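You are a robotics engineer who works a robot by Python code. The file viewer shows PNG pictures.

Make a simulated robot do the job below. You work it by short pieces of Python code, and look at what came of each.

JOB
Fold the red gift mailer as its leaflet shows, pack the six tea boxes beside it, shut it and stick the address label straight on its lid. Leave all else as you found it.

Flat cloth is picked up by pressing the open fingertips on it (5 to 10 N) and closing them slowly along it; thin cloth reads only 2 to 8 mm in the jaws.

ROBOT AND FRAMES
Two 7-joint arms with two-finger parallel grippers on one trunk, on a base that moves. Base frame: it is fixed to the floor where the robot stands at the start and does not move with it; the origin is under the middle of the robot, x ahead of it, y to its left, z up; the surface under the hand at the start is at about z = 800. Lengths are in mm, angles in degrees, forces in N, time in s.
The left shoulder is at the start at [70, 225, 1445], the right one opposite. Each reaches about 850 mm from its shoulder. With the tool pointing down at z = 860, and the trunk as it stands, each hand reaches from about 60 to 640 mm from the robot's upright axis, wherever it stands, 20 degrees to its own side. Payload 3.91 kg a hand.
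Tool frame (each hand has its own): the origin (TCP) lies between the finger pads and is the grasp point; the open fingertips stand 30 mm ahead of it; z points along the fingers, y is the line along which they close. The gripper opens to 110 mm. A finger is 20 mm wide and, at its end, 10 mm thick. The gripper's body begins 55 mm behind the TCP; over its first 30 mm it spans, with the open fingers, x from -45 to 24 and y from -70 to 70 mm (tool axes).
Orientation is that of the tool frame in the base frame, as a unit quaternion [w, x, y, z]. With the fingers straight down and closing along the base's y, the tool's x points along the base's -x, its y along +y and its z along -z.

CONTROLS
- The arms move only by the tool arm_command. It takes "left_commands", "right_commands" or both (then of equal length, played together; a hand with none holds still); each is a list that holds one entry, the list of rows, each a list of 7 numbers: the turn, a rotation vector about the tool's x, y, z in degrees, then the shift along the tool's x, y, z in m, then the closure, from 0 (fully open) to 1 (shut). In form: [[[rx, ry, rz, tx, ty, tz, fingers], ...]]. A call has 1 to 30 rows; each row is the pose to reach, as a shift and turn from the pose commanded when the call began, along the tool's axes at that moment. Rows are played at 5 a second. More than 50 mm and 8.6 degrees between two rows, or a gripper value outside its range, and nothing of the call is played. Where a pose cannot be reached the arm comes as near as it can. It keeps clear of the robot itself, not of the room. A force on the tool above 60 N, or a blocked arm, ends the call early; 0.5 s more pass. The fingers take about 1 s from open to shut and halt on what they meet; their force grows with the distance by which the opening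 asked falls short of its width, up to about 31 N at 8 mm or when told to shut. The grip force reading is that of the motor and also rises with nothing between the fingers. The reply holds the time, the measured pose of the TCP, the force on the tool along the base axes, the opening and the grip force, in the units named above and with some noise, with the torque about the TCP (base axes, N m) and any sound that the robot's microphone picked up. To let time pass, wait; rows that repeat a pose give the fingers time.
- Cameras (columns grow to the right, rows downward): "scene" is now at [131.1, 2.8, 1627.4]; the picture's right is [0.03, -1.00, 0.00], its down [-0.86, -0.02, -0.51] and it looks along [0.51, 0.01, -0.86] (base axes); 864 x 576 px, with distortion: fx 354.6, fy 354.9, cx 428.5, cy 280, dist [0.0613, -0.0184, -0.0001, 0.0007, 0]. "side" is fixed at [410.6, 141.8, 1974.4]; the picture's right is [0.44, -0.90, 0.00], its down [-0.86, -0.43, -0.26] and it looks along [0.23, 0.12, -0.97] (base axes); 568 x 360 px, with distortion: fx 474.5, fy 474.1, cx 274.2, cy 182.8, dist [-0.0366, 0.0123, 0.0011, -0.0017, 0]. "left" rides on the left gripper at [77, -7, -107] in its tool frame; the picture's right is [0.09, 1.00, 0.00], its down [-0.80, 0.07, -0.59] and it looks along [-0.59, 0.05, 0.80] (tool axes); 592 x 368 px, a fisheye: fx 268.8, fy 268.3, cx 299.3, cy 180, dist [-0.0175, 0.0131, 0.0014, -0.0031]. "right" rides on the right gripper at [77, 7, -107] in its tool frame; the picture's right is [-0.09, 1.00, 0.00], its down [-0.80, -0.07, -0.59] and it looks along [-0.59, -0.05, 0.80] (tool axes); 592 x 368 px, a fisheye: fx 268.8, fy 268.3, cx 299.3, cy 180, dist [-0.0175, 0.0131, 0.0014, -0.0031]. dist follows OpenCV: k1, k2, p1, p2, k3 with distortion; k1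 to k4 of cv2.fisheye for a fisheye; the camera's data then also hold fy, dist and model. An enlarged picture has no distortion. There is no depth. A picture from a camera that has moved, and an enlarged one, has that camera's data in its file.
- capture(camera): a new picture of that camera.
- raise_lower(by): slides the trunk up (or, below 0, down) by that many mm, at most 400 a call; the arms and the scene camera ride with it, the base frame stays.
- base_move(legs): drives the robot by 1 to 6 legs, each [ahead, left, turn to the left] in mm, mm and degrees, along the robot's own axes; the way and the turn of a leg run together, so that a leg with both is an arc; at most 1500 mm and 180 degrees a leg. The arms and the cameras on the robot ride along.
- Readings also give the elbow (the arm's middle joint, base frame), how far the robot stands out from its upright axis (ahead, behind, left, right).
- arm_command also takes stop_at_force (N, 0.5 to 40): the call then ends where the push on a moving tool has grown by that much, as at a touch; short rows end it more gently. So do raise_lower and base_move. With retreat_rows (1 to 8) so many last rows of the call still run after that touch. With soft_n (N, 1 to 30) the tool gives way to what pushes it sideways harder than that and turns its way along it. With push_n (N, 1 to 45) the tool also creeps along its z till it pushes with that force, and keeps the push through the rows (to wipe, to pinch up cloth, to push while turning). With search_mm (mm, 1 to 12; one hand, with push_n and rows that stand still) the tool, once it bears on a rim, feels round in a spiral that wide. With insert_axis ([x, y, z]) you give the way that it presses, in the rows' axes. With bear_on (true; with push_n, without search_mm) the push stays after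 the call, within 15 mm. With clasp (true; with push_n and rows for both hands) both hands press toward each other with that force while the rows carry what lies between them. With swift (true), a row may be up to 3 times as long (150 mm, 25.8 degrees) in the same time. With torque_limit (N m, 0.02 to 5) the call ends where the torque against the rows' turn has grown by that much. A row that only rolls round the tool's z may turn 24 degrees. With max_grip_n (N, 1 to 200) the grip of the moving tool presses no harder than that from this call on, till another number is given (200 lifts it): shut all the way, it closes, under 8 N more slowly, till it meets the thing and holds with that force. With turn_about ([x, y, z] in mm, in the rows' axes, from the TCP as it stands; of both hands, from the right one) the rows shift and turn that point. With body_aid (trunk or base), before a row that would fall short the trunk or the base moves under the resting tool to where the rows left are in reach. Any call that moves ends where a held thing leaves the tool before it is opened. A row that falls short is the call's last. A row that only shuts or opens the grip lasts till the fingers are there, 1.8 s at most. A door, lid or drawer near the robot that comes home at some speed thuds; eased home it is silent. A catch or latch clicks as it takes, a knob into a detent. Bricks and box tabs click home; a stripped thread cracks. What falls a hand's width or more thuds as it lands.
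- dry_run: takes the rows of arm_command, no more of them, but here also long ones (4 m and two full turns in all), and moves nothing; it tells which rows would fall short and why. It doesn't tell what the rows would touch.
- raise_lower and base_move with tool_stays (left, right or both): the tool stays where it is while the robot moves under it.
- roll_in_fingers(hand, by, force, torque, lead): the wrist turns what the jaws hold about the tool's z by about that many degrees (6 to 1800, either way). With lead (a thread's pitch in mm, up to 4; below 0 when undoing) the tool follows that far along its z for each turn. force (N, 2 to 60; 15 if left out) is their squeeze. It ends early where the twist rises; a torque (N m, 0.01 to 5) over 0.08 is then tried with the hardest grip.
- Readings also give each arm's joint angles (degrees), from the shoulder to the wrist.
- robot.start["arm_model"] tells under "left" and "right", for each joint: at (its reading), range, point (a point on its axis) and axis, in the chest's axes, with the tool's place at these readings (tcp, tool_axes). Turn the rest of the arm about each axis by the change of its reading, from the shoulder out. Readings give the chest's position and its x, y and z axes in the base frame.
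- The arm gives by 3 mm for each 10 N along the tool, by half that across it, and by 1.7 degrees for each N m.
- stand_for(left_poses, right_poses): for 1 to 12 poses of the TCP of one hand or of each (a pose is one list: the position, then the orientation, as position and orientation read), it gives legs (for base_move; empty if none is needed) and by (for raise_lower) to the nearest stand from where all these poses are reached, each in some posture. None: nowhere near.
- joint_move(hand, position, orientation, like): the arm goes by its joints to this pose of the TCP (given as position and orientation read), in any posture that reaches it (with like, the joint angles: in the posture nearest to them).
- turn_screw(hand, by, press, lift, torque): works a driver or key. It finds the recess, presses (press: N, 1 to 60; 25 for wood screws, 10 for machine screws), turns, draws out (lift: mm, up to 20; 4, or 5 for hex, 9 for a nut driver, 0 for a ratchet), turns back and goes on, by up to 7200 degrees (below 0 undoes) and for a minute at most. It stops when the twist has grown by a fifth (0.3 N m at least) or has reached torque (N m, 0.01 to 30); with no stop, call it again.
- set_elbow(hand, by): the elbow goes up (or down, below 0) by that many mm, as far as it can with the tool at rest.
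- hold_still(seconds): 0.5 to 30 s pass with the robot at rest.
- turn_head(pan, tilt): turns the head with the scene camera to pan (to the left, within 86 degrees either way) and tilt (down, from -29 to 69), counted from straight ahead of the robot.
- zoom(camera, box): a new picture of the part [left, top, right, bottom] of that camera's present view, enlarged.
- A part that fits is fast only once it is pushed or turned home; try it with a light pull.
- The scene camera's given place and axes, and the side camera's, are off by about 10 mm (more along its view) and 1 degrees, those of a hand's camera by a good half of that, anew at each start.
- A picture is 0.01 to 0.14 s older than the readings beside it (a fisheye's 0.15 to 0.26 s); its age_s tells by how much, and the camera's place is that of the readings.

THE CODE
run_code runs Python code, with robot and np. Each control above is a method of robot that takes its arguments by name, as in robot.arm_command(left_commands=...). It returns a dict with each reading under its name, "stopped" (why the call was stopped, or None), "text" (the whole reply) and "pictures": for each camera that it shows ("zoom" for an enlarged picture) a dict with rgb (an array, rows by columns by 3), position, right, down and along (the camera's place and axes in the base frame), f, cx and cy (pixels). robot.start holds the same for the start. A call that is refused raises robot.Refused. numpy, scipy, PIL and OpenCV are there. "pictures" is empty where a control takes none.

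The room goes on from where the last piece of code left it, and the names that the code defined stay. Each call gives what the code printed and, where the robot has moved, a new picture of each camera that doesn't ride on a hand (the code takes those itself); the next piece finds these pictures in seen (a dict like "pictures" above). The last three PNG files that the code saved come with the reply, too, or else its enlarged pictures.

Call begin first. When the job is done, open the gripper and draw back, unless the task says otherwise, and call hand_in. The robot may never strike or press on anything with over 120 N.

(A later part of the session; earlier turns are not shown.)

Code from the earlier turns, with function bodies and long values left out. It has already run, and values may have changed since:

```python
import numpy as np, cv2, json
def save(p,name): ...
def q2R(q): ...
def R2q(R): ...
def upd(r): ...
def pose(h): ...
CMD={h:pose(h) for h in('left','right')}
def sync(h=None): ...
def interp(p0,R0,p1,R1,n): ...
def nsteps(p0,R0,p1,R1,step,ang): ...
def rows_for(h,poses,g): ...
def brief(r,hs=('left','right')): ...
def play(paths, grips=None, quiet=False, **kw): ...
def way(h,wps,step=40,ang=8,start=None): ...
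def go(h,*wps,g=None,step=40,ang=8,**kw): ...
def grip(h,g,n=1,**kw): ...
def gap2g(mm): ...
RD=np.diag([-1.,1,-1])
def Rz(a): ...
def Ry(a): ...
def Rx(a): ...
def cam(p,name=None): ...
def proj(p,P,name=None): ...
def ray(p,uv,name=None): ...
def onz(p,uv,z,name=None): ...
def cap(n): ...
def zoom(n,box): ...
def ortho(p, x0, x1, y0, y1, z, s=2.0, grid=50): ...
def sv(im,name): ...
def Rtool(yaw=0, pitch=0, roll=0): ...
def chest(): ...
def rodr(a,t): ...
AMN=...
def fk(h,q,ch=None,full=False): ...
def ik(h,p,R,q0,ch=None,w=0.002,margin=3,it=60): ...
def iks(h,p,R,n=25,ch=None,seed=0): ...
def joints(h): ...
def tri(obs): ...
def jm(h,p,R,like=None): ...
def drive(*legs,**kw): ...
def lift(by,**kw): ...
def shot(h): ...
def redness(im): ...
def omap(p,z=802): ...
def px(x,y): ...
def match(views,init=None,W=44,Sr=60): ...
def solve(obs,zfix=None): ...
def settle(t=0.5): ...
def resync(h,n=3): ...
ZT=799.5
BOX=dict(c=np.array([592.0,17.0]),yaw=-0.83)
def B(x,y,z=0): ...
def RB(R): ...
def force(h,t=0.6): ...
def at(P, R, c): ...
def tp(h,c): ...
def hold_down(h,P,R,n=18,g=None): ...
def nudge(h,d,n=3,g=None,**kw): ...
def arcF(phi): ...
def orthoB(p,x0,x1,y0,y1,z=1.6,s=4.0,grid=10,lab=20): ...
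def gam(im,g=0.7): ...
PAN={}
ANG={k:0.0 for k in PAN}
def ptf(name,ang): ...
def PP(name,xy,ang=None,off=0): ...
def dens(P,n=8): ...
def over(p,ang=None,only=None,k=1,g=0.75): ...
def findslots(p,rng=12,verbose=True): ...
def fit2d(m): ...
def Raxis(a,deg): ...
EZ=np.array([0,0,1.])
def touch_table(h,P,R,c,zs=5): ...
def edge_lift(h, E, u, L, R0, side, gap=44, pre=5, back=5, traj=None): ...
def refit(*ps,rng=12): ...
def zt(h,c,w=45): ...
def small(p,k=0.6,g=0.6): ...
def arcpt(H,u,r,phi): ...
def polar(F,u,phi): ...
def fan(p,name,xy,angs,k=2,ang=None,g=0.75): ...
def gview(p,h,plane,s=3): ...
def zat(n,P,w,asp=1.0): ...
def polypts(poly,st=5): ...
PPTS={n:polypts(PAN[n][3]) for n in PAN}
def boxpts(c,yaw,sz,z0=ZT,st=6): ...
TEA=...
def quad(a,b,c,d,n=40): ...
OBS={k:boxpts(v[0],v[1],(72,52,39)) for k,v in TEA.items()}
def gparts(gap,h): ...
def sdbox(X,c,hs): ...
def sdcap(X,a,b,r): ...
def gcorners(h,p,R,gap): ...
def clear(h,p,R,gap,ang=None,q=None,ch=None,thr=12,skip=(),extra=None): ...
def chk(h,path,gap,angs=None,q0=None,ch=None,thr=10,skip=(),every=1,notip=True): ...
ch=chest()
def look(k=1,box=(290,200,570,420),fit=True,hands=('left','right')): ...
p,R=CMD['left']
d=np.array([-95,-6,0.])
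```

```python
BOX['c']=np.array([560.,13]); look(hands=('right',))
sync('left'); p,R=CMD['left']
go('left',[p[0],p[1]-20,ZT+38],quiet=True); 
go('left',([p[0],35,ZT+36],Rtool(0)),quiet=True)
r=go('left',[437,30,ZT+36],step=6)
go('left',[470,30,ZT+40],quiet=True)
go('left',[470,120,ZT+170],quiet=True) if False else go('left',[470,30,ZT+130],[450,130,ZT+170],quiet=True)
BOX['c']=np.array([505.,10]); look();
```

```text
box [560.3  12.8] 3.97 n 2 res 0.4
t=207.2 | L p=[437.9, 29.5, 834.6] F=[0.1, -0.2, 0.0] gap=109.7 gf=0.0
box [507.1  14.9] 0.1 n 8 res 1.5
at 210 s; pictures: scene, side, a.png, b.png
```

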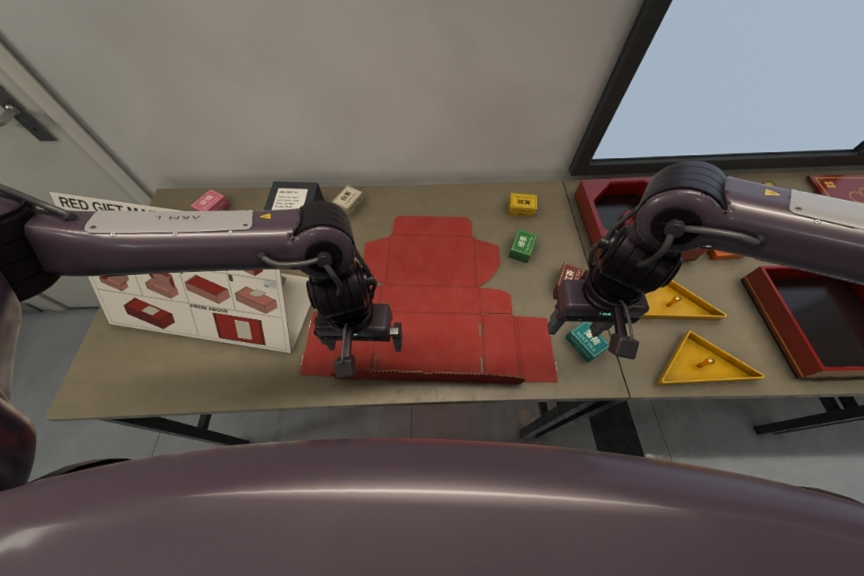

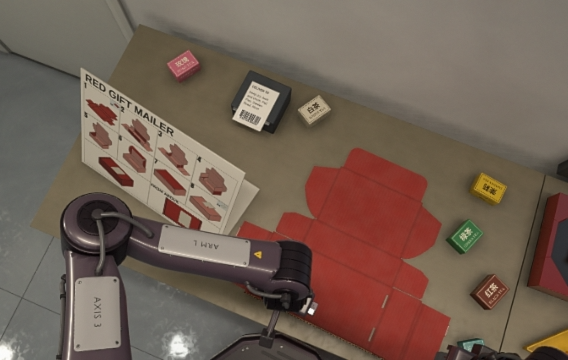

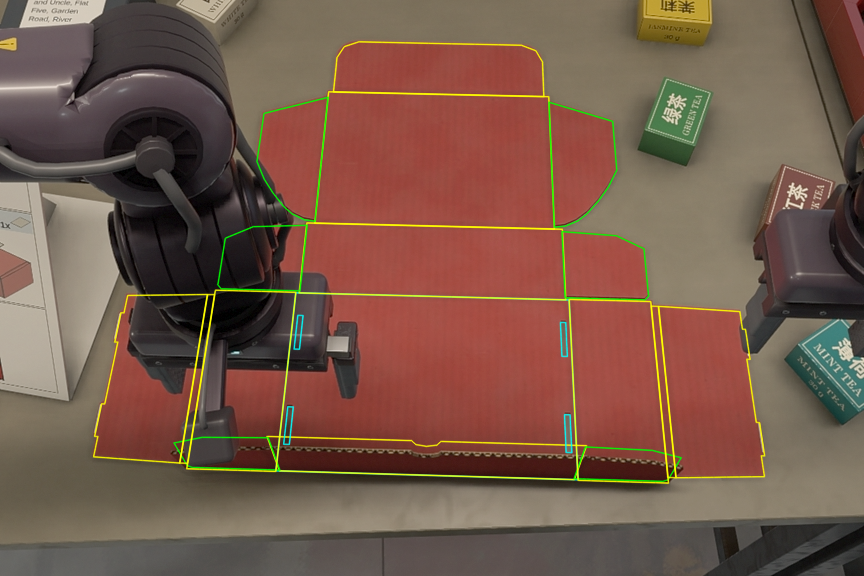

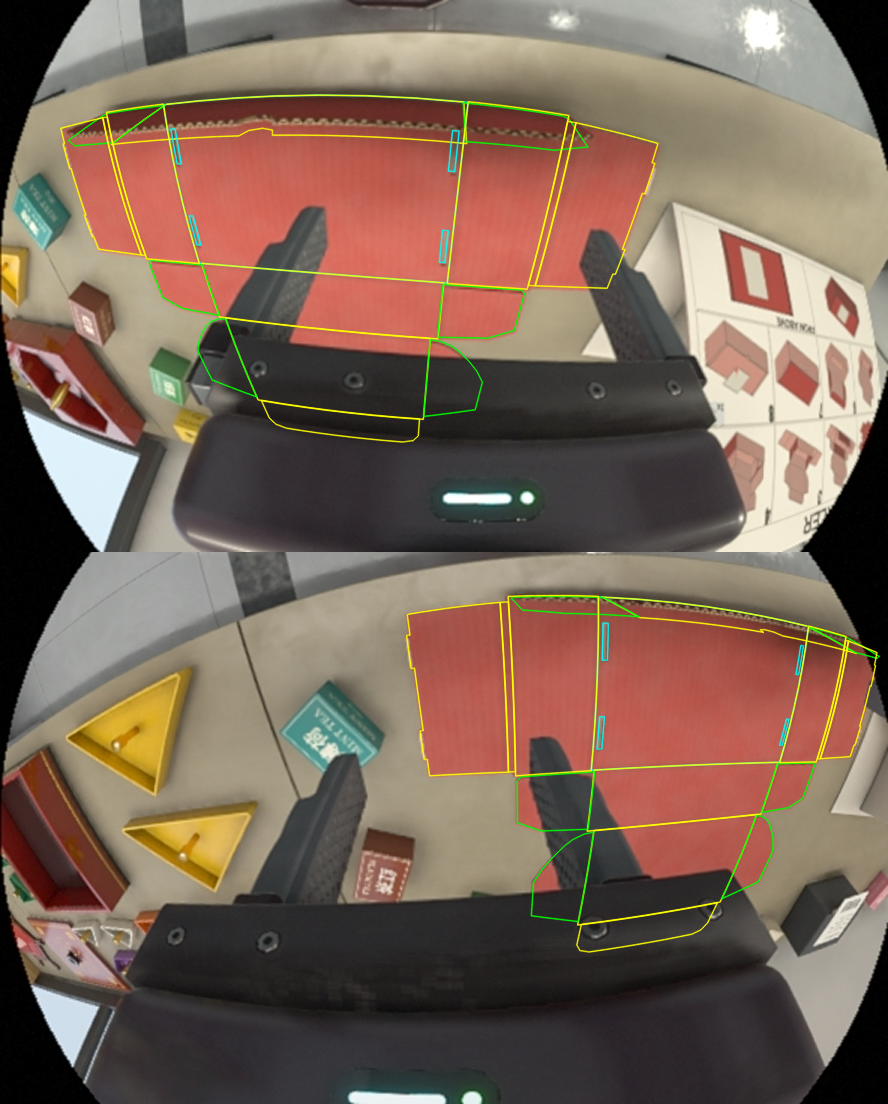

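```python
ANG['front']=89.5
Hb=B(80,0,0.8); ay=Rz(BOX['yaw'])@[0,1,0]
def rot_about(P,a,deg,pose_): 
    Q=Raxis(a,deg); return (P+Q@(pose_[0]-P),Q@pose_[1])
PL=(B(-80,70,56),RB(Rtool(-90)))
PR=at(B(120,-88,1.6),RB(Rx(12)@Rtool(90)),[10,0,30])
chk('right',[PR],0)
path=[rot_about(Hb,ay,t,PL) for t in range(0,71,10)]
chk('left',path,2,skip=list(PAN))
def parts_pts(h,p,R,gap):
    pts=[]
    for n,c,hs in gparts(gap,h):
        g=np.array([(i,j,k) for i in(-1,0,1) for j in(-1,-.5,0,.5,1) for k in(-1,0,1)]); pts.append((np.array(c)+g*hs)@R.T+p)
    a=np.linspace(0,2*np.pi,12)
    for z in(-115,-150,-190,-230): pts.append(np.c_[45*np.cos(a),45*np.sin(a),np.full(12,z)]@R.T+p)
    return np.vstack(pts)
for t in(50,60,70):
    Q=Raxis(ay,t); mov=np.vstack([PP(n,PPTS[n]) for n in('base','front','efR','outR','inR')]); mov=(mov-Hb)@Q.T+Hb
    print(t,clear('right',*PR,0,skip=list(PAN),thr=40,extra={'mov':mov,'lh':parts_pts('left',*rot_about(Hb,ay,t,PL),2)}))
```

```text
0 [627. -69. 833.] e0 [  67.   10. -116.   49.  -45.    9.   45.] []
0 [427.  85. 856.] e0 [  69.   24. -119.   98.  -54.  -24.   71.] []
1 [439.  85. 882.] e0 [  72.   23. -115.   93.  -62.   -9.   70.] []
2 [456.  85. 907.] e0 [  74.   20. -113.   85.  -69.    6.   65.] []
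3 [476.  85. 928.] e0 [  76.   14. -113.   72.  -76.   21.   57.] []
4 [500.  85. 945.] e0 [  79.    1. -127.   52.  -81.   45.   45.] []
5 [526.  85. 958.] e44 [  80.   -9. -144.   41.  -81.   71.   35.] []
6 [555.  85. 966.] e107 [  85.   -9. -144.   47.  -81.   82.   41.] []
7 [584.  85. 970.] e150 [  86.   -6. -144.   49.  -75.   87.   48.] []
50 [(1.6, 'tip+', 'table'), (1.6, 'tip-', 'table'), (30.0, 'tip+', 'mov'), (30.7, 'fing+', 'table'), (30.7, 'fing-', 'table'), (33.8, 'body', 'mov'), (38.5, 'fing+', 'mov')]
60 [(1.6, 'tip+', 'table'), (1.6, 'tip-', 'table'), (15.5, 'wrist', 'mov'), (19.9, 'body', 'mov'), (30.0, 'tip+', 'mov'), (30.7, 'fing+', 'table'), (30.7, 'fing-', 'table'), (36.7, 'fing+', 'mov')]
70 [(-15.2, 'wrist', 'mov'), (1.6, 'tip+', 'table'), (1.6, 'tip-', 'table'), (5.4, 'body', 'mov'), (17.9, 'stalk', 'mov'), (18.7, 'cam', 'mov'), (30.0, 'tip+', 'mov'), (30.7, 'fing+', 'table'), (30.7, 'fing-', 'table'), (33.8, 'fing+', 'mov'), (35.0, 'bump', 'mov')]
at 210 s; pictures: none, as the robot has not moved
```

```python
PLh=at(B(122,80,1.6),RB(Rx(-8)@Rtool(-90)),[10,0,30])
chk('left',[PLh],0)
for roll in(40,55):
  PRp=at(B(-80,-55,42),RB(Rx(roll)@Rtool(90)),[0,0,20])
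  print(roll); chk('right',[PRp],30,notip=False)
  path=[rot_about(Hb,ay,t,PRp) for t in range(0,71,10)]
  chk('right',path,2,skip=list(PAN))
  for t in(55,60,65,70):
    Q=Raxis(ay,t); mov=np.vstack([PP(n,PPTS[n]) for n in('base','front','efL','outL','inL')]); mov=(mov-Hb)@Q.T+Hb
    print(t,[c for c in clear('left',*PLh,0,skip=list(PAN),thr=30,extra={'mov':mov,'rh':parts_pts('right',*rot_about(Hb,ay,t,PRp),2)}) if c[2]!='table'])
```

```text
0 [629.  89. 832.] e0 [  69.   10. -120.   50.  -46.    9.   47.] []
40
0 [427. -53. 857.] e0 [  57.   44. -116.   98.  -15.    1.   40.] []
0 [427. -53. 857.] e0 [  57.   44. -116.   98.  -15.    1.   40.] []
1 [439. -53. 884.] e0 [  62.   43. -113.   96.  -25.    9.   49.] []
2 [456. -53. 908.] e0 [  66.   40. -111.   92.  -34.   20.   56.] []
3 [477. -53. 929.] e0 [  69.   36. -110.   84.  -42.   33.   61.] []
4 [501. -53. 946.] e0 [  71.   29. -111.   72.  -49.   46.   62.] []
5 [528. -53. 959.] e0 [  73.   18. -117.   55.  -55.   64.   61.] []
6 [556. -53. 967.] e0 [  72.    3. -135.   32.  -51.   92.   65.] []
7 [586. -53. 970.] e30 [  57.   -4. -132.    5.    0.  112.  119.] []
55 [(29.7, 'body', 'mov')]
60 [(17.5, 'wrist', 'mov'), (22.6, 'body', 'mov')]
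65 [(2.2, 'wrist', 'mov'), (15.3, 'body', 'mov'), (26.7, 'cam', 'mov')]
70 [(-13.2, 'wrist', 'mov'), (8.1, 'body', 'mov'), (14.2, 'cam', 'mov'), (17.4, 'stalk', 'mov')]
55
0 [427. -57. 853.] e0 [  52.   45. -117.   90.   -2.   19.   36.] [(-2.7, 'body', 'efR'), (2.4, 'cam', 'efR'), (3.8, 'body', 'front')]
0 [427. -57. 853.] e0 [  52.   45. -117.   90.   -2.   19.   36.] []
1 [439. -57. 880.] e0 [  57.   45. -115.   91.  -11.   24.   46.] []
2 [455. -57. 905.] e0 [  60.   44. -113.   89.  -18.   31.   54.] []
3 [475. -57. 926.] e0 [  63.   41. -111.   84.  -25.   40.   62.] []
4 [499. -57. 943.] e0 [  65.   37. -110.   76.  -30.   50.   69.] []
5 [525. -56. 957.] e0 [  67.   30. -111.   65.  -35.   62.   74.] []
6 [553. -56. 965.] e0 [  68.   21. -115.   50.  -39.   76.   78.] []
7 [582. -56. 969.] e0 [  64.    8. -123.   26.  -35.   97.   88.] []
55 [(29.7, 'body', 'mov')]
60 [(17.5, 'wrist', 'mov'), (22.6, 'body', 'mov')]
65 [(2.2, 'wrist', 'mov'), (15.3, 'body', 'mov'), (26.7, 'cam', 'mov')]
70 [(-13.2, 'wrist', 'mov'), (8.1, 'body', 'mov'), (14.2, 'cam', 'mov'), (17.4, 'stalk', 'mov')]
at 210 s; pictures: none, as the robot has not moved
```

```python
def off(pose_,d): return (pose_[0]+np.array(d,float),pose_[1])
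def back(pose_,d): return (pose_[0]-pose_[1][:,2]*d,pose_[1])
def press(h,pose_,n=18,rows=8):
    go(h,off(pose_,[0,0,14]),quiet=True); go(h,off(pose_,[0,0,3]),quiet=True,step=6)
    return play({h:[CMD[h]]*rows},push_n=n,bear_on=True)
resync('left',1); resync('right',1)
go('left',off(PLh,[-20,0,110]),off(PLh,[0,0,30]),g=1.0,quiet=True)
press('left',PLh,20)
PRp=at(B(-80,-55,42),RB(Rx(40)@Rtool(90)),[0,0,20])
go('right',off(back(PRp,30),[0,0,70]),g=gap2g(30),quiet=True)
resync('right',2)
go('right',off(PRp,[0,0,45]),PRp,step=12)
p=cap('right'); sv(over(p,k=1.5),'a.png')
r=grip('right',1.0,4)
p=cap('right'); sv(over(p,k=1.5),'b.png')
```

```text
t=218.4 | L p=[628.4, 87.8, 834.6] F=[-3.1, 2.5, 20.6] gap=0.0 gf=24.4
t=225.0 | R p=[428.7, -53.9, 857.1] F=[-0.2, 0.8, 0.0] gap=30.8 gf=0.1
t=226.6 | R p=[427.9, -54.4, 855.2] F=[-3.1, 0.6, 0.3] gap=2.9 gf=31.0
at 227 s; pictures: scene, side, a.png, b.png
```

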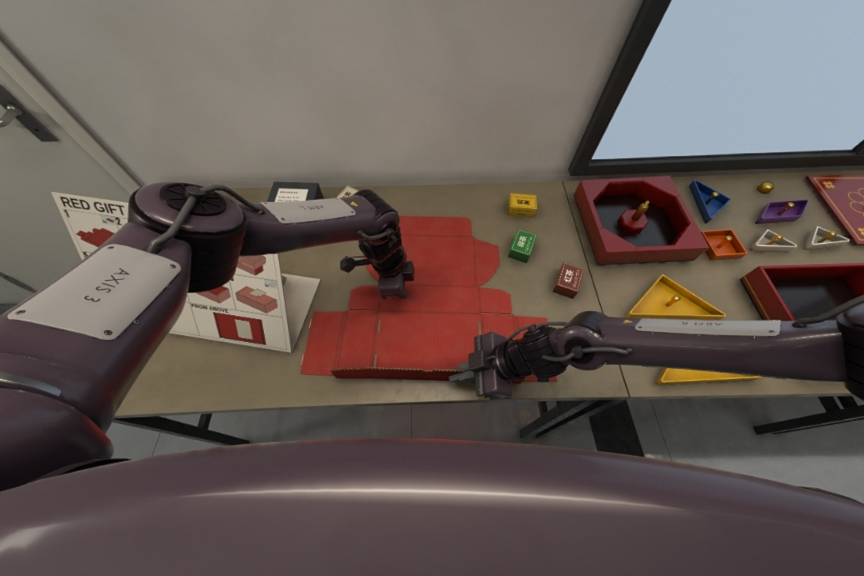

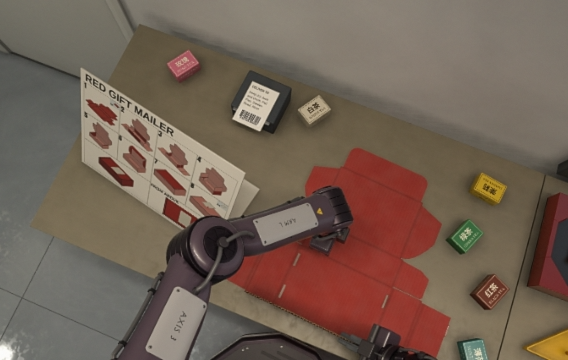

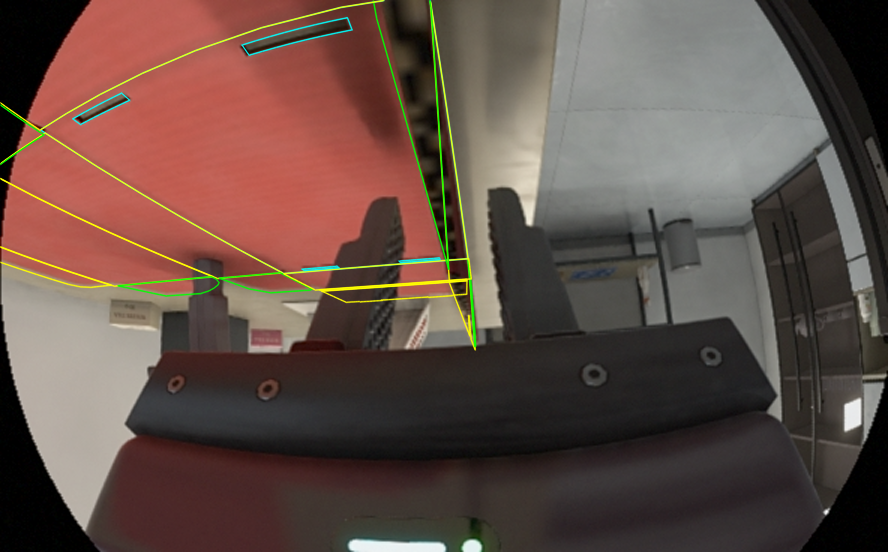

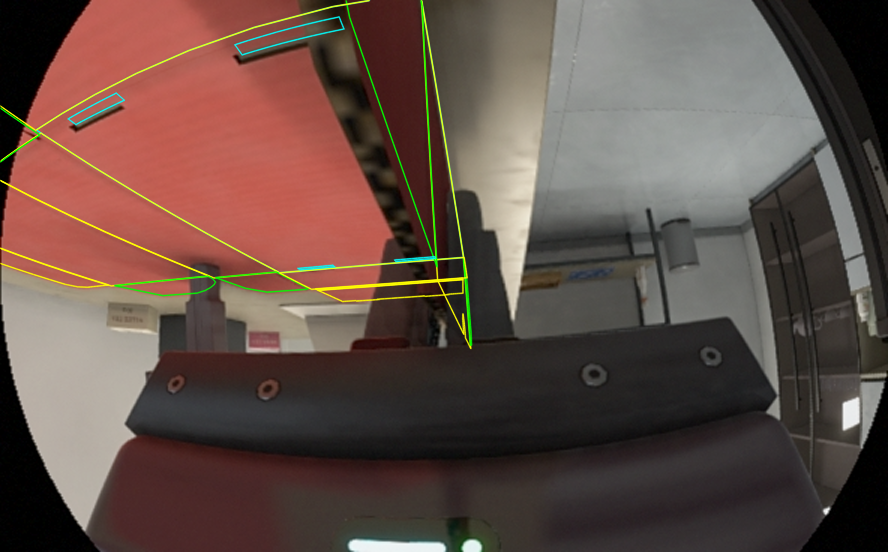

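```python
print(nudge('right',[-2,0,0]))
P0p=CMD['right']
for t in [5,12,20,28,36,44,52,60]:
    r=play({'right':[rot_about(Hb,ay,t-3,P0p)]+[rot_about(Hb,ay,t,P0p)]*3},quiet=True)
    print(t,r['right_mean force'],r['right_wrist_torque'],r['right_finger_gap'],'L',r['left_position'],r['left_ft_force'])
    if np.linalg.norm(r['right_mean force'])>14: break
save(zoom('scene',[290,200,570,420]),'a.png')
```

```text
[-0.9 -1.3  0.6]
5 [0.31, -1.74, -0.54] [-0.02, -0.05, 0.08] 2.9 L [628.5, 87.7, 834.6] [-2.7, 2.1, 19.1]
12 [0.14, -1.51, -1.03] [-0.04, 0.0, 0.21] 2.9 L [628.5, 87.8, 834.7] [-3.3, 2.4, 19.2]
20 [-0.32, -1.47, -2.04] [0.04, 0.0, 0.21] 2.9 L [628.5, 87.8, 834.7] [-2.7, 2.3, 19.4]
28 [-0.89, -1.38, -2.03] [-0.02, 0.01, 0.23] 2.9 L [628.6, 87.7, 834.8] [-3.7, 2.6, 19.3]
36 [-1.38, -2.17, -1.64] [0.0, -0.01, 0.2] 2.9 L [628.7, 87.7, 834.8] [-2.8, 2.9, 19.5]
44 [-1.03, -1.66, -1.25] [-0.05, 0.03, 0.28] 2.9 L [628.7, 87.7, 834.8] [-4.1, 2.3, 19.0]
52 [-1.46, -3.08, -0.06] [-0.08, 0.06, 0.46] 2.9 L [628.8, 87.7, 834.8] [-2.8, 2.3, 19.6]
60 [-0.6, -1.43, -2.21] [0.0, -0.1, 0.12] 2.9 L [628.8, 87.9, 833.8] [-3.3, 1.2, 19.4]
at 235 s; pictures: scene, side, a.png
```

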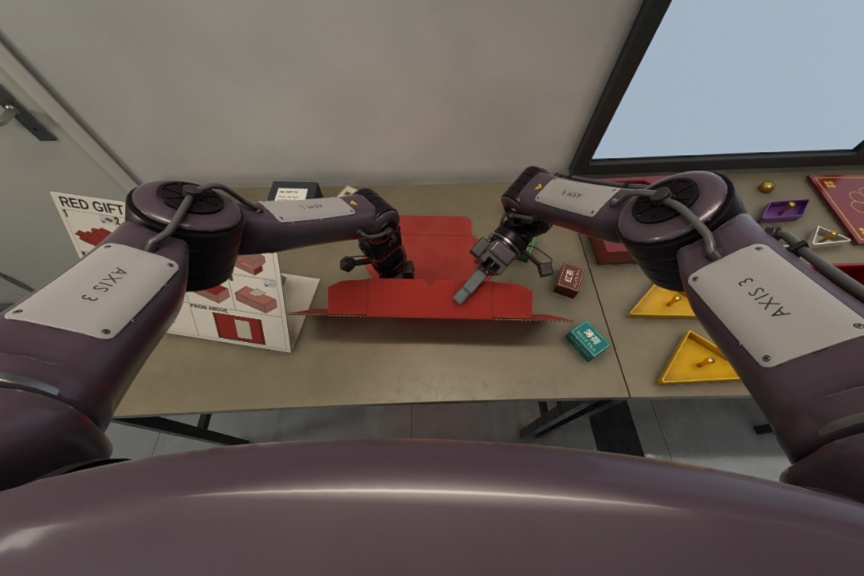

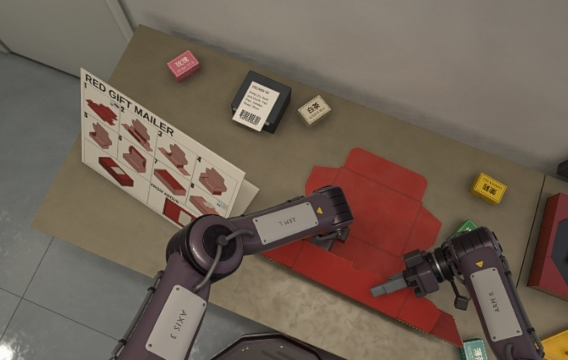

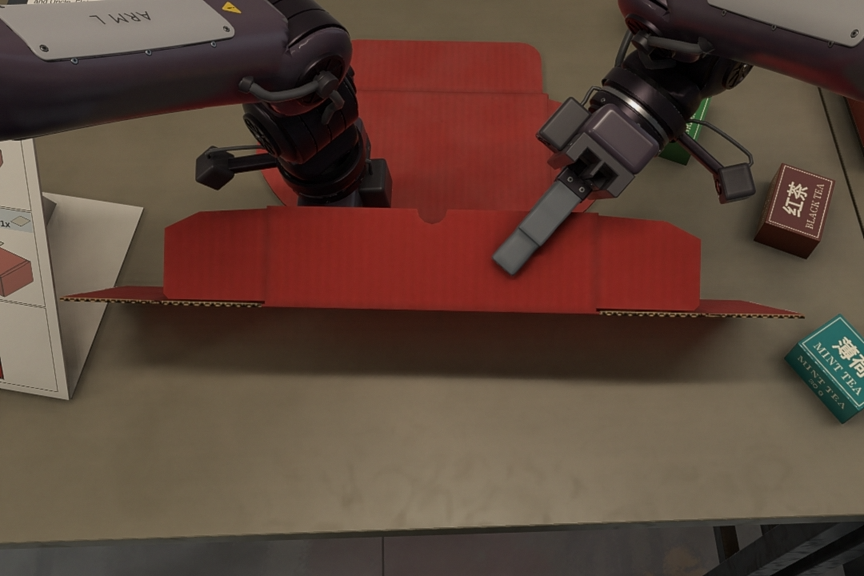

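```python
play({'right':[rot_about(Hb,ay,t,P0p) for t in (54,48,42,36,30,28,28)]})
sync('left')
go('left',off(CMD['left'],[0,0,30]),off(CMD['left'],[-20,10,110]),off(CMD['left'],[-110,20,170]),step=25)
play({'right':[rot_about(Hb,ay,t,P0p) for t in (24,20,16,12,8,4,1,0,0)]})
ANG['back']=28
r=grip('right',gap2g(30),4)
go('right',off(CMD['right'],[0,-10,60]),step=15)
look();
```

```text
t=236.2 | R p=[472.4, -54.3, 924.5] F=[-0.6, -1.4, -0.5] gap=2.9 gf=31.1
t=239.6 | L p=[517.4, 109.6, 995.3] F=[0.1, 0.0, -0.5] gap=0.0 gf=24.3
t=241.5 | R p=[426.7, -52.9, 856.8] F=[0.2, -1.0, 4.7] gap=2.9 gf=30.7
t=244.5 | R p=[424.7, -53.9, 858.5] F=[0.1, -0.1, 0.2] gap=29.8 gf=0.1
t=245.9 | R p=[424.3, -63.6, 915.5] F=[-1.2, 0.2, 0.3] gap=29.8 gf=0.0
box [509.2  14.8] 0.69 n 6 res 2.3
at 246 s; pictures: scene, side, a.png, b.png
```

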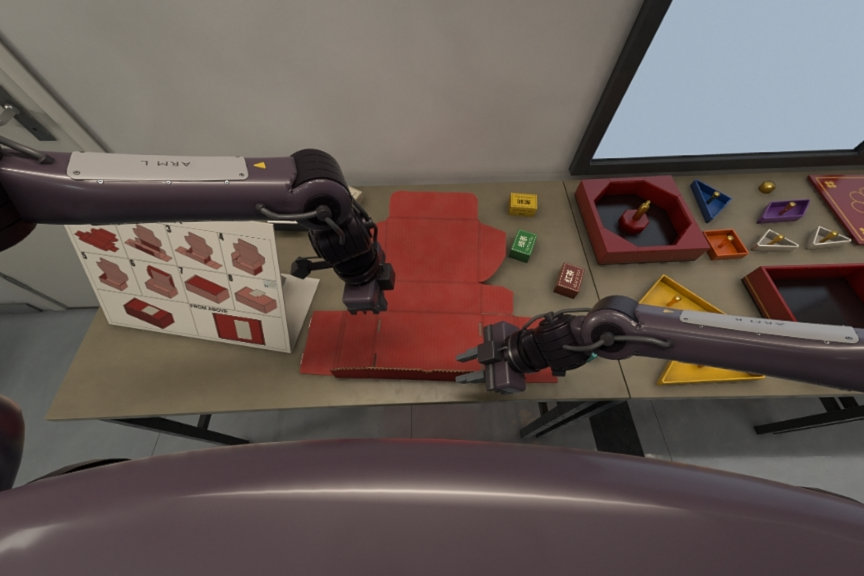

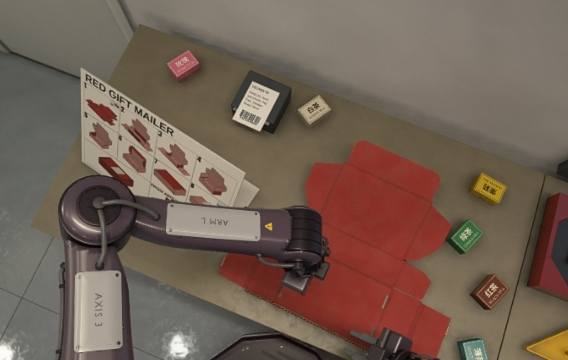

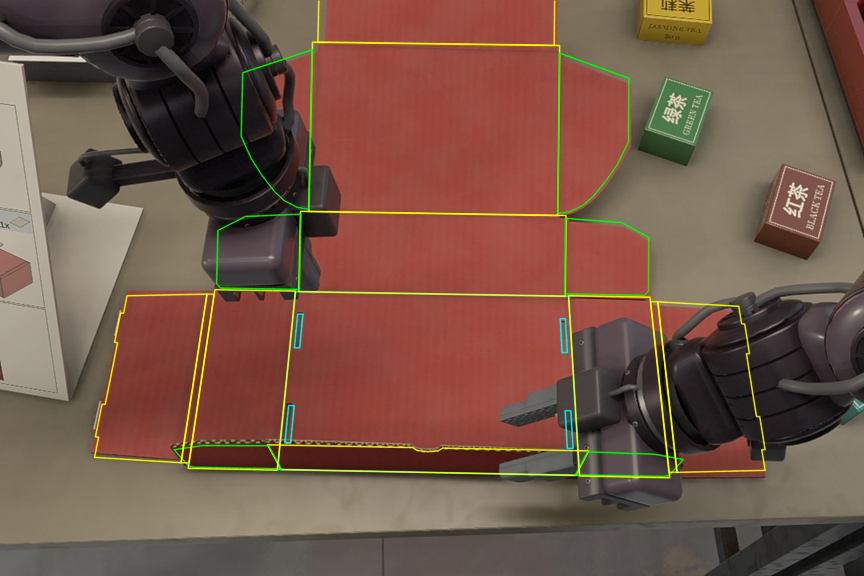

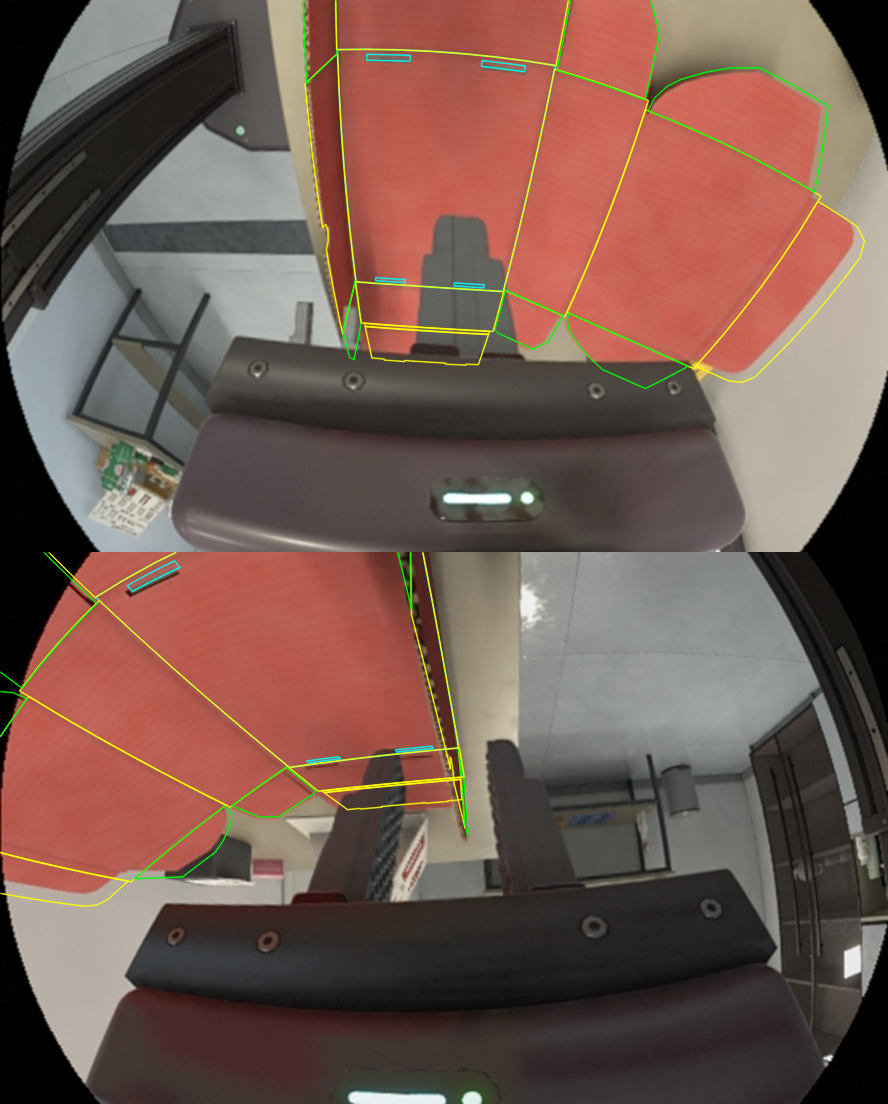

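```python
def swept(names,angs,sub=2): return np.vstack([PP(n,PPTS[n][::sub],a) for a in angs for n in names])
sw=swept(['back','lid','flap','wL','ebL'],[{'back':b,'lid':l} for b,l in((100,8),(115,8),(125,8),(131,8),(136,0),(136,9))],3)
fr=swept(['front','efL'],[{}],1)
W=np.vstack([sw,fr]); LF=OBS['leaflet'][::2]
def mind(h,p,R,gap,W):
    X=(W-p)@R; d=min(sdbox(X,c,hs).min() for pn,c,hs in gparts(gap,h))
    return min(d,sdcap(X,np.array([0,0,-140.]),np.array([0,0,-250.]),45).min())
rng=np.random.default_rng(0); res=[]
for i in range(2500):
    x=rng.uniform(-65,40); y=rng.uniform(40,190); pit=rng.uniform(0,50); rol=rng.uniform(-60,0); yaw=rng.uniform(-180,30)
    R=RB(Rx(rol)@Ry(-pit)@Rtool(yaw))
    if R[2,2]>-0.45: continue
    p,_=at(B(x,y,7),R,[0,0,30])
    d=mind('left',p,R,0,W)
    if d>2:
        d2=mind('left',p,R,0,LF); zmin=gcorners('left',p,R,0)[48:,2].min()-ZT
        if d2>20 and zmin>8: res.append((round(d,1),round(d2),round(x),round(y),round(pit),round(rol),round(yaw)))
res.sort(key=lambda a:a[3]); print(len(res)); [print(a) for a in res[:30]];
```

```text
26
(np.float64(3.2), 31, -60, 161, 2, -44, -83)
(np.float64(15.0), 29, -38, 162, 14, -46, -79)
(np.float64(3.5), 53, -15, 163, 30, -41, -98)
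(np.float64(5.4), 52, -36, 165, 22, -36, -77)
(np.float64(2.3), 53, -25, 168, 30, -30, -57)
(np.float64(2.6), 61, -25, 170, 35, -40, -113)
(np.float64(9.4), 25, -7, 173, 26, -47, -94)
(np.float64(5.2), 39, -20, 174, 21, -30, -45)
(np.float64(11.6), 30, -26, 176, 7, -33, -95)
(np.float64(10.0), 38, -34, 177, 27, -43, -52)
(np.float64(4.9), 50, -19, 178, 37, -32, -46)
(np.float64(12.6), 37, -35, 179, 21, -37, -52)
(np.float64(2.3), 51, -11, 179, 42, -31, -47)
(np.float64(12.0), 33, -26, 181, 18, -34, -117)
(np.float64(3.2), 57, -5, 181, 33, -29, -111)
(np.float64(4.7), 24, -50, 182, 15, -35, -175)
(np.float64(17.5), 31, -22, 183, 31, -42, -76)
(np.float64(11.1), 45, -35, 184, 23, -28, -63)
(np.float64(9.4), 48, -38, 185, 22, -27, -74)
(np.float64(8.3), 55, -32, 185, 29, -33, -97)
(np.float64(15.9), 55, -30, 187, 31, -40, -128)
(np.float64(6.4), 39, -50, 187, 14, -32, -37)
(np.float64(4.4), 30, -17, 189, 17, -25, -72)
(np.float64(18.4), 31, -31, 189, 13, -31, -84)
(np.float64(2.2), 24, -62, 190, 12, -52, -43)
(np.float64(13.1), 30, -14, 190, 22, -32, -128)
at 246 s; pictures: none, as the robot has not moved
```

```python
def lidpose(th,al,gap=50,s=231,flip=False,ov=20,ye=-109):
    t=np.radians(th); sh=np.array([np.cos(t),0,np.sin(t)]); n=np.array([-np.sin(t),0,np.cos(t)]); y=np.array([0,1.,0]); a=np.radians(al)
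    z=np.cos(a)*y+np.sin(a)*n; yt=np.cos(a)*n-np.sin(a)*y   # +y finger is on the inner side
    sg=-1
    if flip: yt=-yt; sg=1
    R=RB(np.array([np.cross(yt,z),yt,z]).T)
    E=np.array([80,ye,0.8])+sh*s-n*0.8
    if al<=0: return at(B(*E),R,[0,sg*gap/2,30-ov])
    return at(B(*(E+y*ov)),R,[0,sg*gap/2,30])
def alf(th): return np.interp(th,[20,60,100,145],[-45,-25,5,20])
ths=[15,24,35,50,65,80,95,110,125,135,143]
ANG['back']=24
angs=[{'back':max(24,t-7.6),'lid':11 if t>35 else 0} for t in ths]
chk('right',[lidpose(t,alf(t)) for t in ths],50,angs,q0=[70,10,-110,55,-60,0,140],thr=15)
PH1=at(B(5,20,1.6),RB(Rtool(0,28)),[10,0,30])
for b in(90,100,110,115): print(b,[c for c in clear('left',*PH1,110,{'back':b,'lid':11},thr=20,q=ik('left',*PH1,joints('left'))[0]) if not c[1].startswith('tip')])
print(ik('left',*PH1,[60,20,-100,80,-60,-20,140]))
```

```text
0 [807. -80. 883.] e91 [  64.    9. -130.   25.   13.   50.  156.] [(3.7, 'fing+', 'flap'), (6.2, 'fing+', 'lid'), (8.1, 'body', 'wR'), (11.9, 'fing-', 'wR'), (13.3, 'car-', 'wR')]
1 [792. -81. 916.] e10 [  60.    2. -118.    5.    0.   54.  133.] [(3.0, 'fing-', 'wR'), (6.9, 'fing-', 'lid'), (10.7, 'fing-', 'flap')]
2 [765. -84. 953.] e10 [  57.    6. -144.    5.   47.   41.  169.] []
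3 [719. -88. 994.] e34 [  54.   11. -144.    5.   69.   35.  169.] [(3.6, 'fing-', 'wR'), (6.8, 'fing-', 'lid'), (10.8, 'fing-', 'flap'), (12.7, 'body', 'wR')]
4 [ 664.  -93. 1021.] e71 [  54.   12. -144.    5.   81.   35.  169.] [(3.4, 'fing-', 'wR'), (6.6, 'fing-', 'lid'), (10.5, 'body', 'wR'), (11.1, 'fing-', 'flap')]
5 [ 605.  -99. 1032.] e165 [  56.    9. -144.    5.   81.   40.  169.] [(3.1, 'fing-', 'wR'), (6.5, 'fing-', 'lid'), (9.2, 'body', 'wR'), (11.4, 'fing-', 'flap')]
6 [ 547. -104. 1028.] e263 [  59.    6. -144.    5.   81.   50.  169.] [(3.1, 'fing-', 'wR'), (6.5, 'fing-', 'lid'), (8.8, 'body', 'wR'), (11.5, 'fing-', 'flap')]
7 [ 493. -108. 1011.] e351 [  60.    2. -144.    5.   81.   60.  169.] [(5.1, 'fing-', 'wR'), (7.6, 'fing-', 'lid'), (9.1, 'body', 'wR'), (12.1, 'fing-', 'flap')]
8 [ 445. -110.  980.] e429 [  61.   -3. -144.    5.   81.   73.  169.] [(7.3, 'fing-', 'wR'), (9.0, 'fing-', 'lid'), (9.5, 'body', 'wR'), (12.9, 'fing-', 'flap')]
9 [ 417. -111.  953.] e476 [  61.   -7. -144.    5.   81.   83.  169.] [(8.9, 'fing-', 'wR'), (9.9, 'body', 'wR'), (10.1, 'fing-', 'lid'), (13.6, 'fing-', 'flap')]
10 [ 398. -112.  929.] e509 [  61.  -11. -144.    5.   81.   92.  169.] [(10.1, 'fing-', 'wR'), (10.3, 'body', 'wR'), (11.1, 'fing-', 'lid'), (14.2, 'fing-', 'flap')]
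90 []
100 [(15.8, 'j5', 'flap')]
110 [(-32.9, 'j5', 'flap'), (-27.3, 'fore', 'flap'), (2.2, 'j6', 'flap'), (13.0, 'j6', 'lid'), (14.0, 'j5', 'lid'), (14.3, 'wrist', 'flap'), (15.9, 'bump', 'lid'), (15.9, 'wrist', 'lid')]
115 [(-30.0, 'fore', 'flap'), (-30.0, 'j5', 'flap'), (-20.2, 'j6', 'flap'), (-8.4, 'wrist', 'flap'), (-3.8, 'wrist', 'lid'), (-1.1, 'j6', 'lid'), (1.4, 'bump', 'lid'), (14.0, 'j5', 'lid')]
(array([  56.4,   19.7, -113. ,   87.8,  -33.6,  -54.3,  141.8]), np.float64(0.0015134332549016152))
at 246 s; pictures: none, as the robot has not moved
```

```python
ch=chest(); c2=(ch[0]+[40,0,-60],ch[1])
o=iks('right',*lidpose(15,-45,flip=True),ch=c2,n=20); [print(round(a),b,c) for a,b,c in o[:4]]
chk('right',[lidpose(t,alf(t),flip=True) for t in ths],50,angs,q0=[70,15,-110,45,-20,30,-30],thr=10,ch=c2)
PH1=at(B(0,20,1.6),RB(Rtool(0,25)),[10,0,30])
q=ik('left',*PH1,[60,20,-100,80,-60,-20,140],c2); print(q)
for b in(90,100,105): print(b,[c for c in clear('left',*PH1,110,{'back':b,'lid':11},thr=20,q=q[0],ch=c2) if not c[1].startswith('tip')])
PH2=at(B(-30,185,1.6),RB(Rx(-33)@Ry(-14)@Rtool(-84)),[10,0,30])
q=ik('left',*PH2,[60,40,-110,80,-30,-20,50],c2); print(q)
for b in(70,100,120,136): print(b,[c for c in clear('left',*PH2,0,{'back':b,'lid':11},thr=25,q=q[0],ch=c2)])
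```

```text
27 [  69.2   12.7 -113.    29.   -18.7   45.2  -52.5] [ 483.1 -274.5 1212.1]
20 [  67.3    9.8 -103.4   22.3  -31.1   44.6  -65.6] [ 482.3 -258.8 1205. ]
16 [  66.7    7.9 -100.7   18.3  -35.1   44.8  -70.1] [ 482.4 -248.4 1202.9]
10 [ 66.3   4.5 -99.1  11.7 -38.8  46.4 -74.5] [ 482.3 -230.4 1200.8]
0 [807. -80. 883.] e0 [  70.   13. -118.   31.  -12.   46.  -46.] [(3.7, 'fing-', 'flap'), (6.2, 'fing-', 'lid'), (8.1, 'body', 'wR')]
1 [792. -81. 916.] e0 [  74.   26. -115.   54.   -9.   32.  -52.] [(3.0, 'fing+', 'wR'), (6.9, 'fing+', 'lid')]
2 [765. -84. 953.] e0 [  75.   37. -113.   70.    0.   27.  -59.] []
3 [719. -88. 994.] e0 [  74.   47. -114.   84.   12.   25.  -72.] [(3.6, 'fing+', 'wR'), (6.8, 'fing+', 'lid')]
4 [ 664.  -93. 1021.] e0 [  73.   54. -117.   92.   23.   31.  -86.] [(3.4, 'fing+', 'wR'), (6.6, 'fing+', 'lid')]
5 [ 605.  -99. 1032.] e0 [  72.   57. -121.   96.   30.   43. -101.] [(3.1, 'fing+', 'wR'), (6.5, 'fing+', 'lid'), (9.2, 'body', 'wR')]
6 [ 547. -104. 1028.] e0 [  76.   58. -129.   98.   31.   54. -118.] [(3.1, 'fing+', 'wR'), (3.5, 'bump', 'wR'), (6.5, 'fing+', 'lid'), (8.8, 'body', 'wR')]
7 [ 493. -108. 1011.] e0 [  83.   58. -141.  102.   29.   55. -140.] [(3.1, 'bump', 'wR'), (5.1, 'fing+', 'wR'), (7.6, 'fing+', 'lid'), (9.1, 'body', 'wR')]
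8 [ 445. -110.  980.] e0 [  83.   60. -143.  107.   16.   53. -168.] [(4.4, 'bump', 'wR'), (7.3, 'fing+', 'wR'), (9.0, 'fing+', 'lid'), (9.5, 'body', 'wR')]
9 [ 417. -111.  953.] e48 [  76.   52. -144.   98.   27.   54. -169.] [(5.6, 'bump', 'wR'), (8.9, 'fing+', 'wR'), (9.9, 'body', 'wR')]
10 [ 398. -112.  929.] e82 [  67.   46. -144.   87.   40.   58. -169.] [(6.7, 'bump', 'wR')]
(array([  57.6,   23.2, -106. ,  102.1,  -55.8,  -58.8,  158.4]), np.float64(0.2647079229189309))
90 []
100 [(-14.7, 'j5', 'flap'), (-6.1, 'fore', 'flap'), (16.9, 'j5', 'lid')]
105 [(-38.5, 'j5', 'flap'), (-31.0, 'fore', 'flap'), (10.4, 'j5', 'lid')]
(array([  57.8,   72. , -116.5,  110.8,   -8.7,   -3. ,   31.1]), np.float64(0.0033178841700018664))
70 [(0.1, 'tip-', 'outL'), (0.2, 'tip-', 'table'), (1.3, 'tip+', 'outL'), (1.6, 'tip+', 'table'), (8.7, 'tip+', 'spL'), (9.7, 'tip-', 'spL'), (14.1, 'tip+', 'inL'), (15.1, 'tip-', 'inL'), (22.6, 'fing-', 'outL'), (22.6, 'fing-', 'spL'), (22.9, 'fing-', 'inL'), (23.3, 'fing-', 'table'), (23.9, 'fing-', 'efL'), (24.5, 'body', 'efL'), (24.7, 'fing+', 'inL'), (24.7, 'fing+', 'spL')]
100 [(0.1, 'tip-', 'outL'), (0.2, 'tip-', 'table'), (1.3, 'tip+', 'outL'), (1.6, 'tip+', 'table'), (8.7, 'tip+', 'spL'), (9.7, 'tip-', 'spL'), (14.1, 'tip+', 'inL'), (15.1, 'tip-', 'inL'), (22.6, 'fing-', 'outL'), (22.6, 'fing-', 'spL'), (22.9, 'fing-', 'inL'), (23.3, 'fing-', 'table'), (23.9, 'fing-', 'efL'), (24.5, 'body', 'efL'), (24.7, 'fing+', 'inL'), (24.7, 'fing+', 'spL')]
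120 [(0.1, 'tip-', 'outL'), (0.2, 'tip-', 'table'), (1.3, 'tip+', 'outL'), (1.6, 'tip+', 'table'), (8.7, 'tip+', 'spL'), (9.7, 'tip-', 'spL'), (14.1, 'tip+', 'inL'), (15.1, 'tip-', 'inL'), (22.6, 'fing-', 'outL'), (22.6, 'fing-', 'spL'), (22.9, 'fing-', 'inL'), (23.3, 'fing-', 'table'), (23.9, 'fing-', 'efL'), (24.5, 'body', 'efL'), (24.7, 'fing+', 'inL'), (24.7, 'fing+', 'spL')]
136 [(0.1, 'tip-', 'outL'), (0.2, 'tip-', 'table'), (1.3, 'tip+', 'outL'), (1.6, 'tip+', 'table'), (8.7, 'tip+', 'spL'), (9.3, 'bump', 'wL'), (9.7, 'tip-', 'spL'), (14.1, 'tip+', 'inL'), (15.1, 'tip-', 'inL'), (22.6, 'fing-', 'outL'), (22.6, 'fing-', 'spL'), (22.9, 'fing-', 'inL'), (23.3, 'fing-', 'table'), (23.9, 'fing-', 'efL'), (24.5, 'body', 'efL'), (24.7, 'fing+', 'inL'), (24.7, 'fing+', 'spL')]
at 246 s; pictures: none, as the robot has not moved
```

```python
go('right',off(CMD['right'],[20,-100,110]),quiet=True)
drive([40,0,0]); lift(-60)
resync('left',1); resync('right',1)
PH1=at(B(0,20,1.6),RB(Rtool(0,25)),[10,0,30])
go('left',([CMD['left'][0][0]-40,70,960],CMD['left'][1]),off(PH1,[0,0,100]),off(PH1,[0,0,30]),g=0.0,quiet=True)
press('left',PH1,22); print(joints('left'))
Pa=lidpose(15,-45,flip=True)
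go('right',([620,-220,1010],RB(Rx(40)@Rtool(90))),off(Pa,[-30,-80,110]),g=gap2g(50)); print(joints('right'))
look();
```

```text
t=249.3 | L p=[560.5, 107.0, 993.9] F=[-0.2, 0.2, -0.6] gap=0.0 gf=23.4 | R p=[487.0, -163.5, 1026.2] F=[-0.1, 0.0, 0.9] gap=29.8 gf=0.1
[140.7, 1.4, -0.2]
t=250.7 | L p=[558.1, 107.1, 934.3] F=[0.3, 0.3, 0.1] gap=0.0 gf=24.4 | R p=[484.4, -162.4, 966.0] F=[-1.1, 0.5, 0.4] gap=29.8 gf=0.1
[144.1, -1.8, 1326.4]
  off left [ 2.4  5.1 71.6] 7.1
t=259.7 | L p=[506.9, 33.6, 834.4] F=[-7.4, 4.0, 19.0] gap=110.2 gf=0.2
[ 51.9  25.7 -99.3 102.5 -54.9 -62.1 150.6]
t=263.7 | R p=[776.6, -161.1, 994.1] F=[0.0, -0.7, -0.2] gap=49.7 gf=0.1
[  82.9   39.5 -107.1   63.6  -31.9   38.1  -57.2]
box [508.7  14.1] -0.22 n 2 res 0.0
at 264 s; pictures: scene, side, a.png, b.png
```

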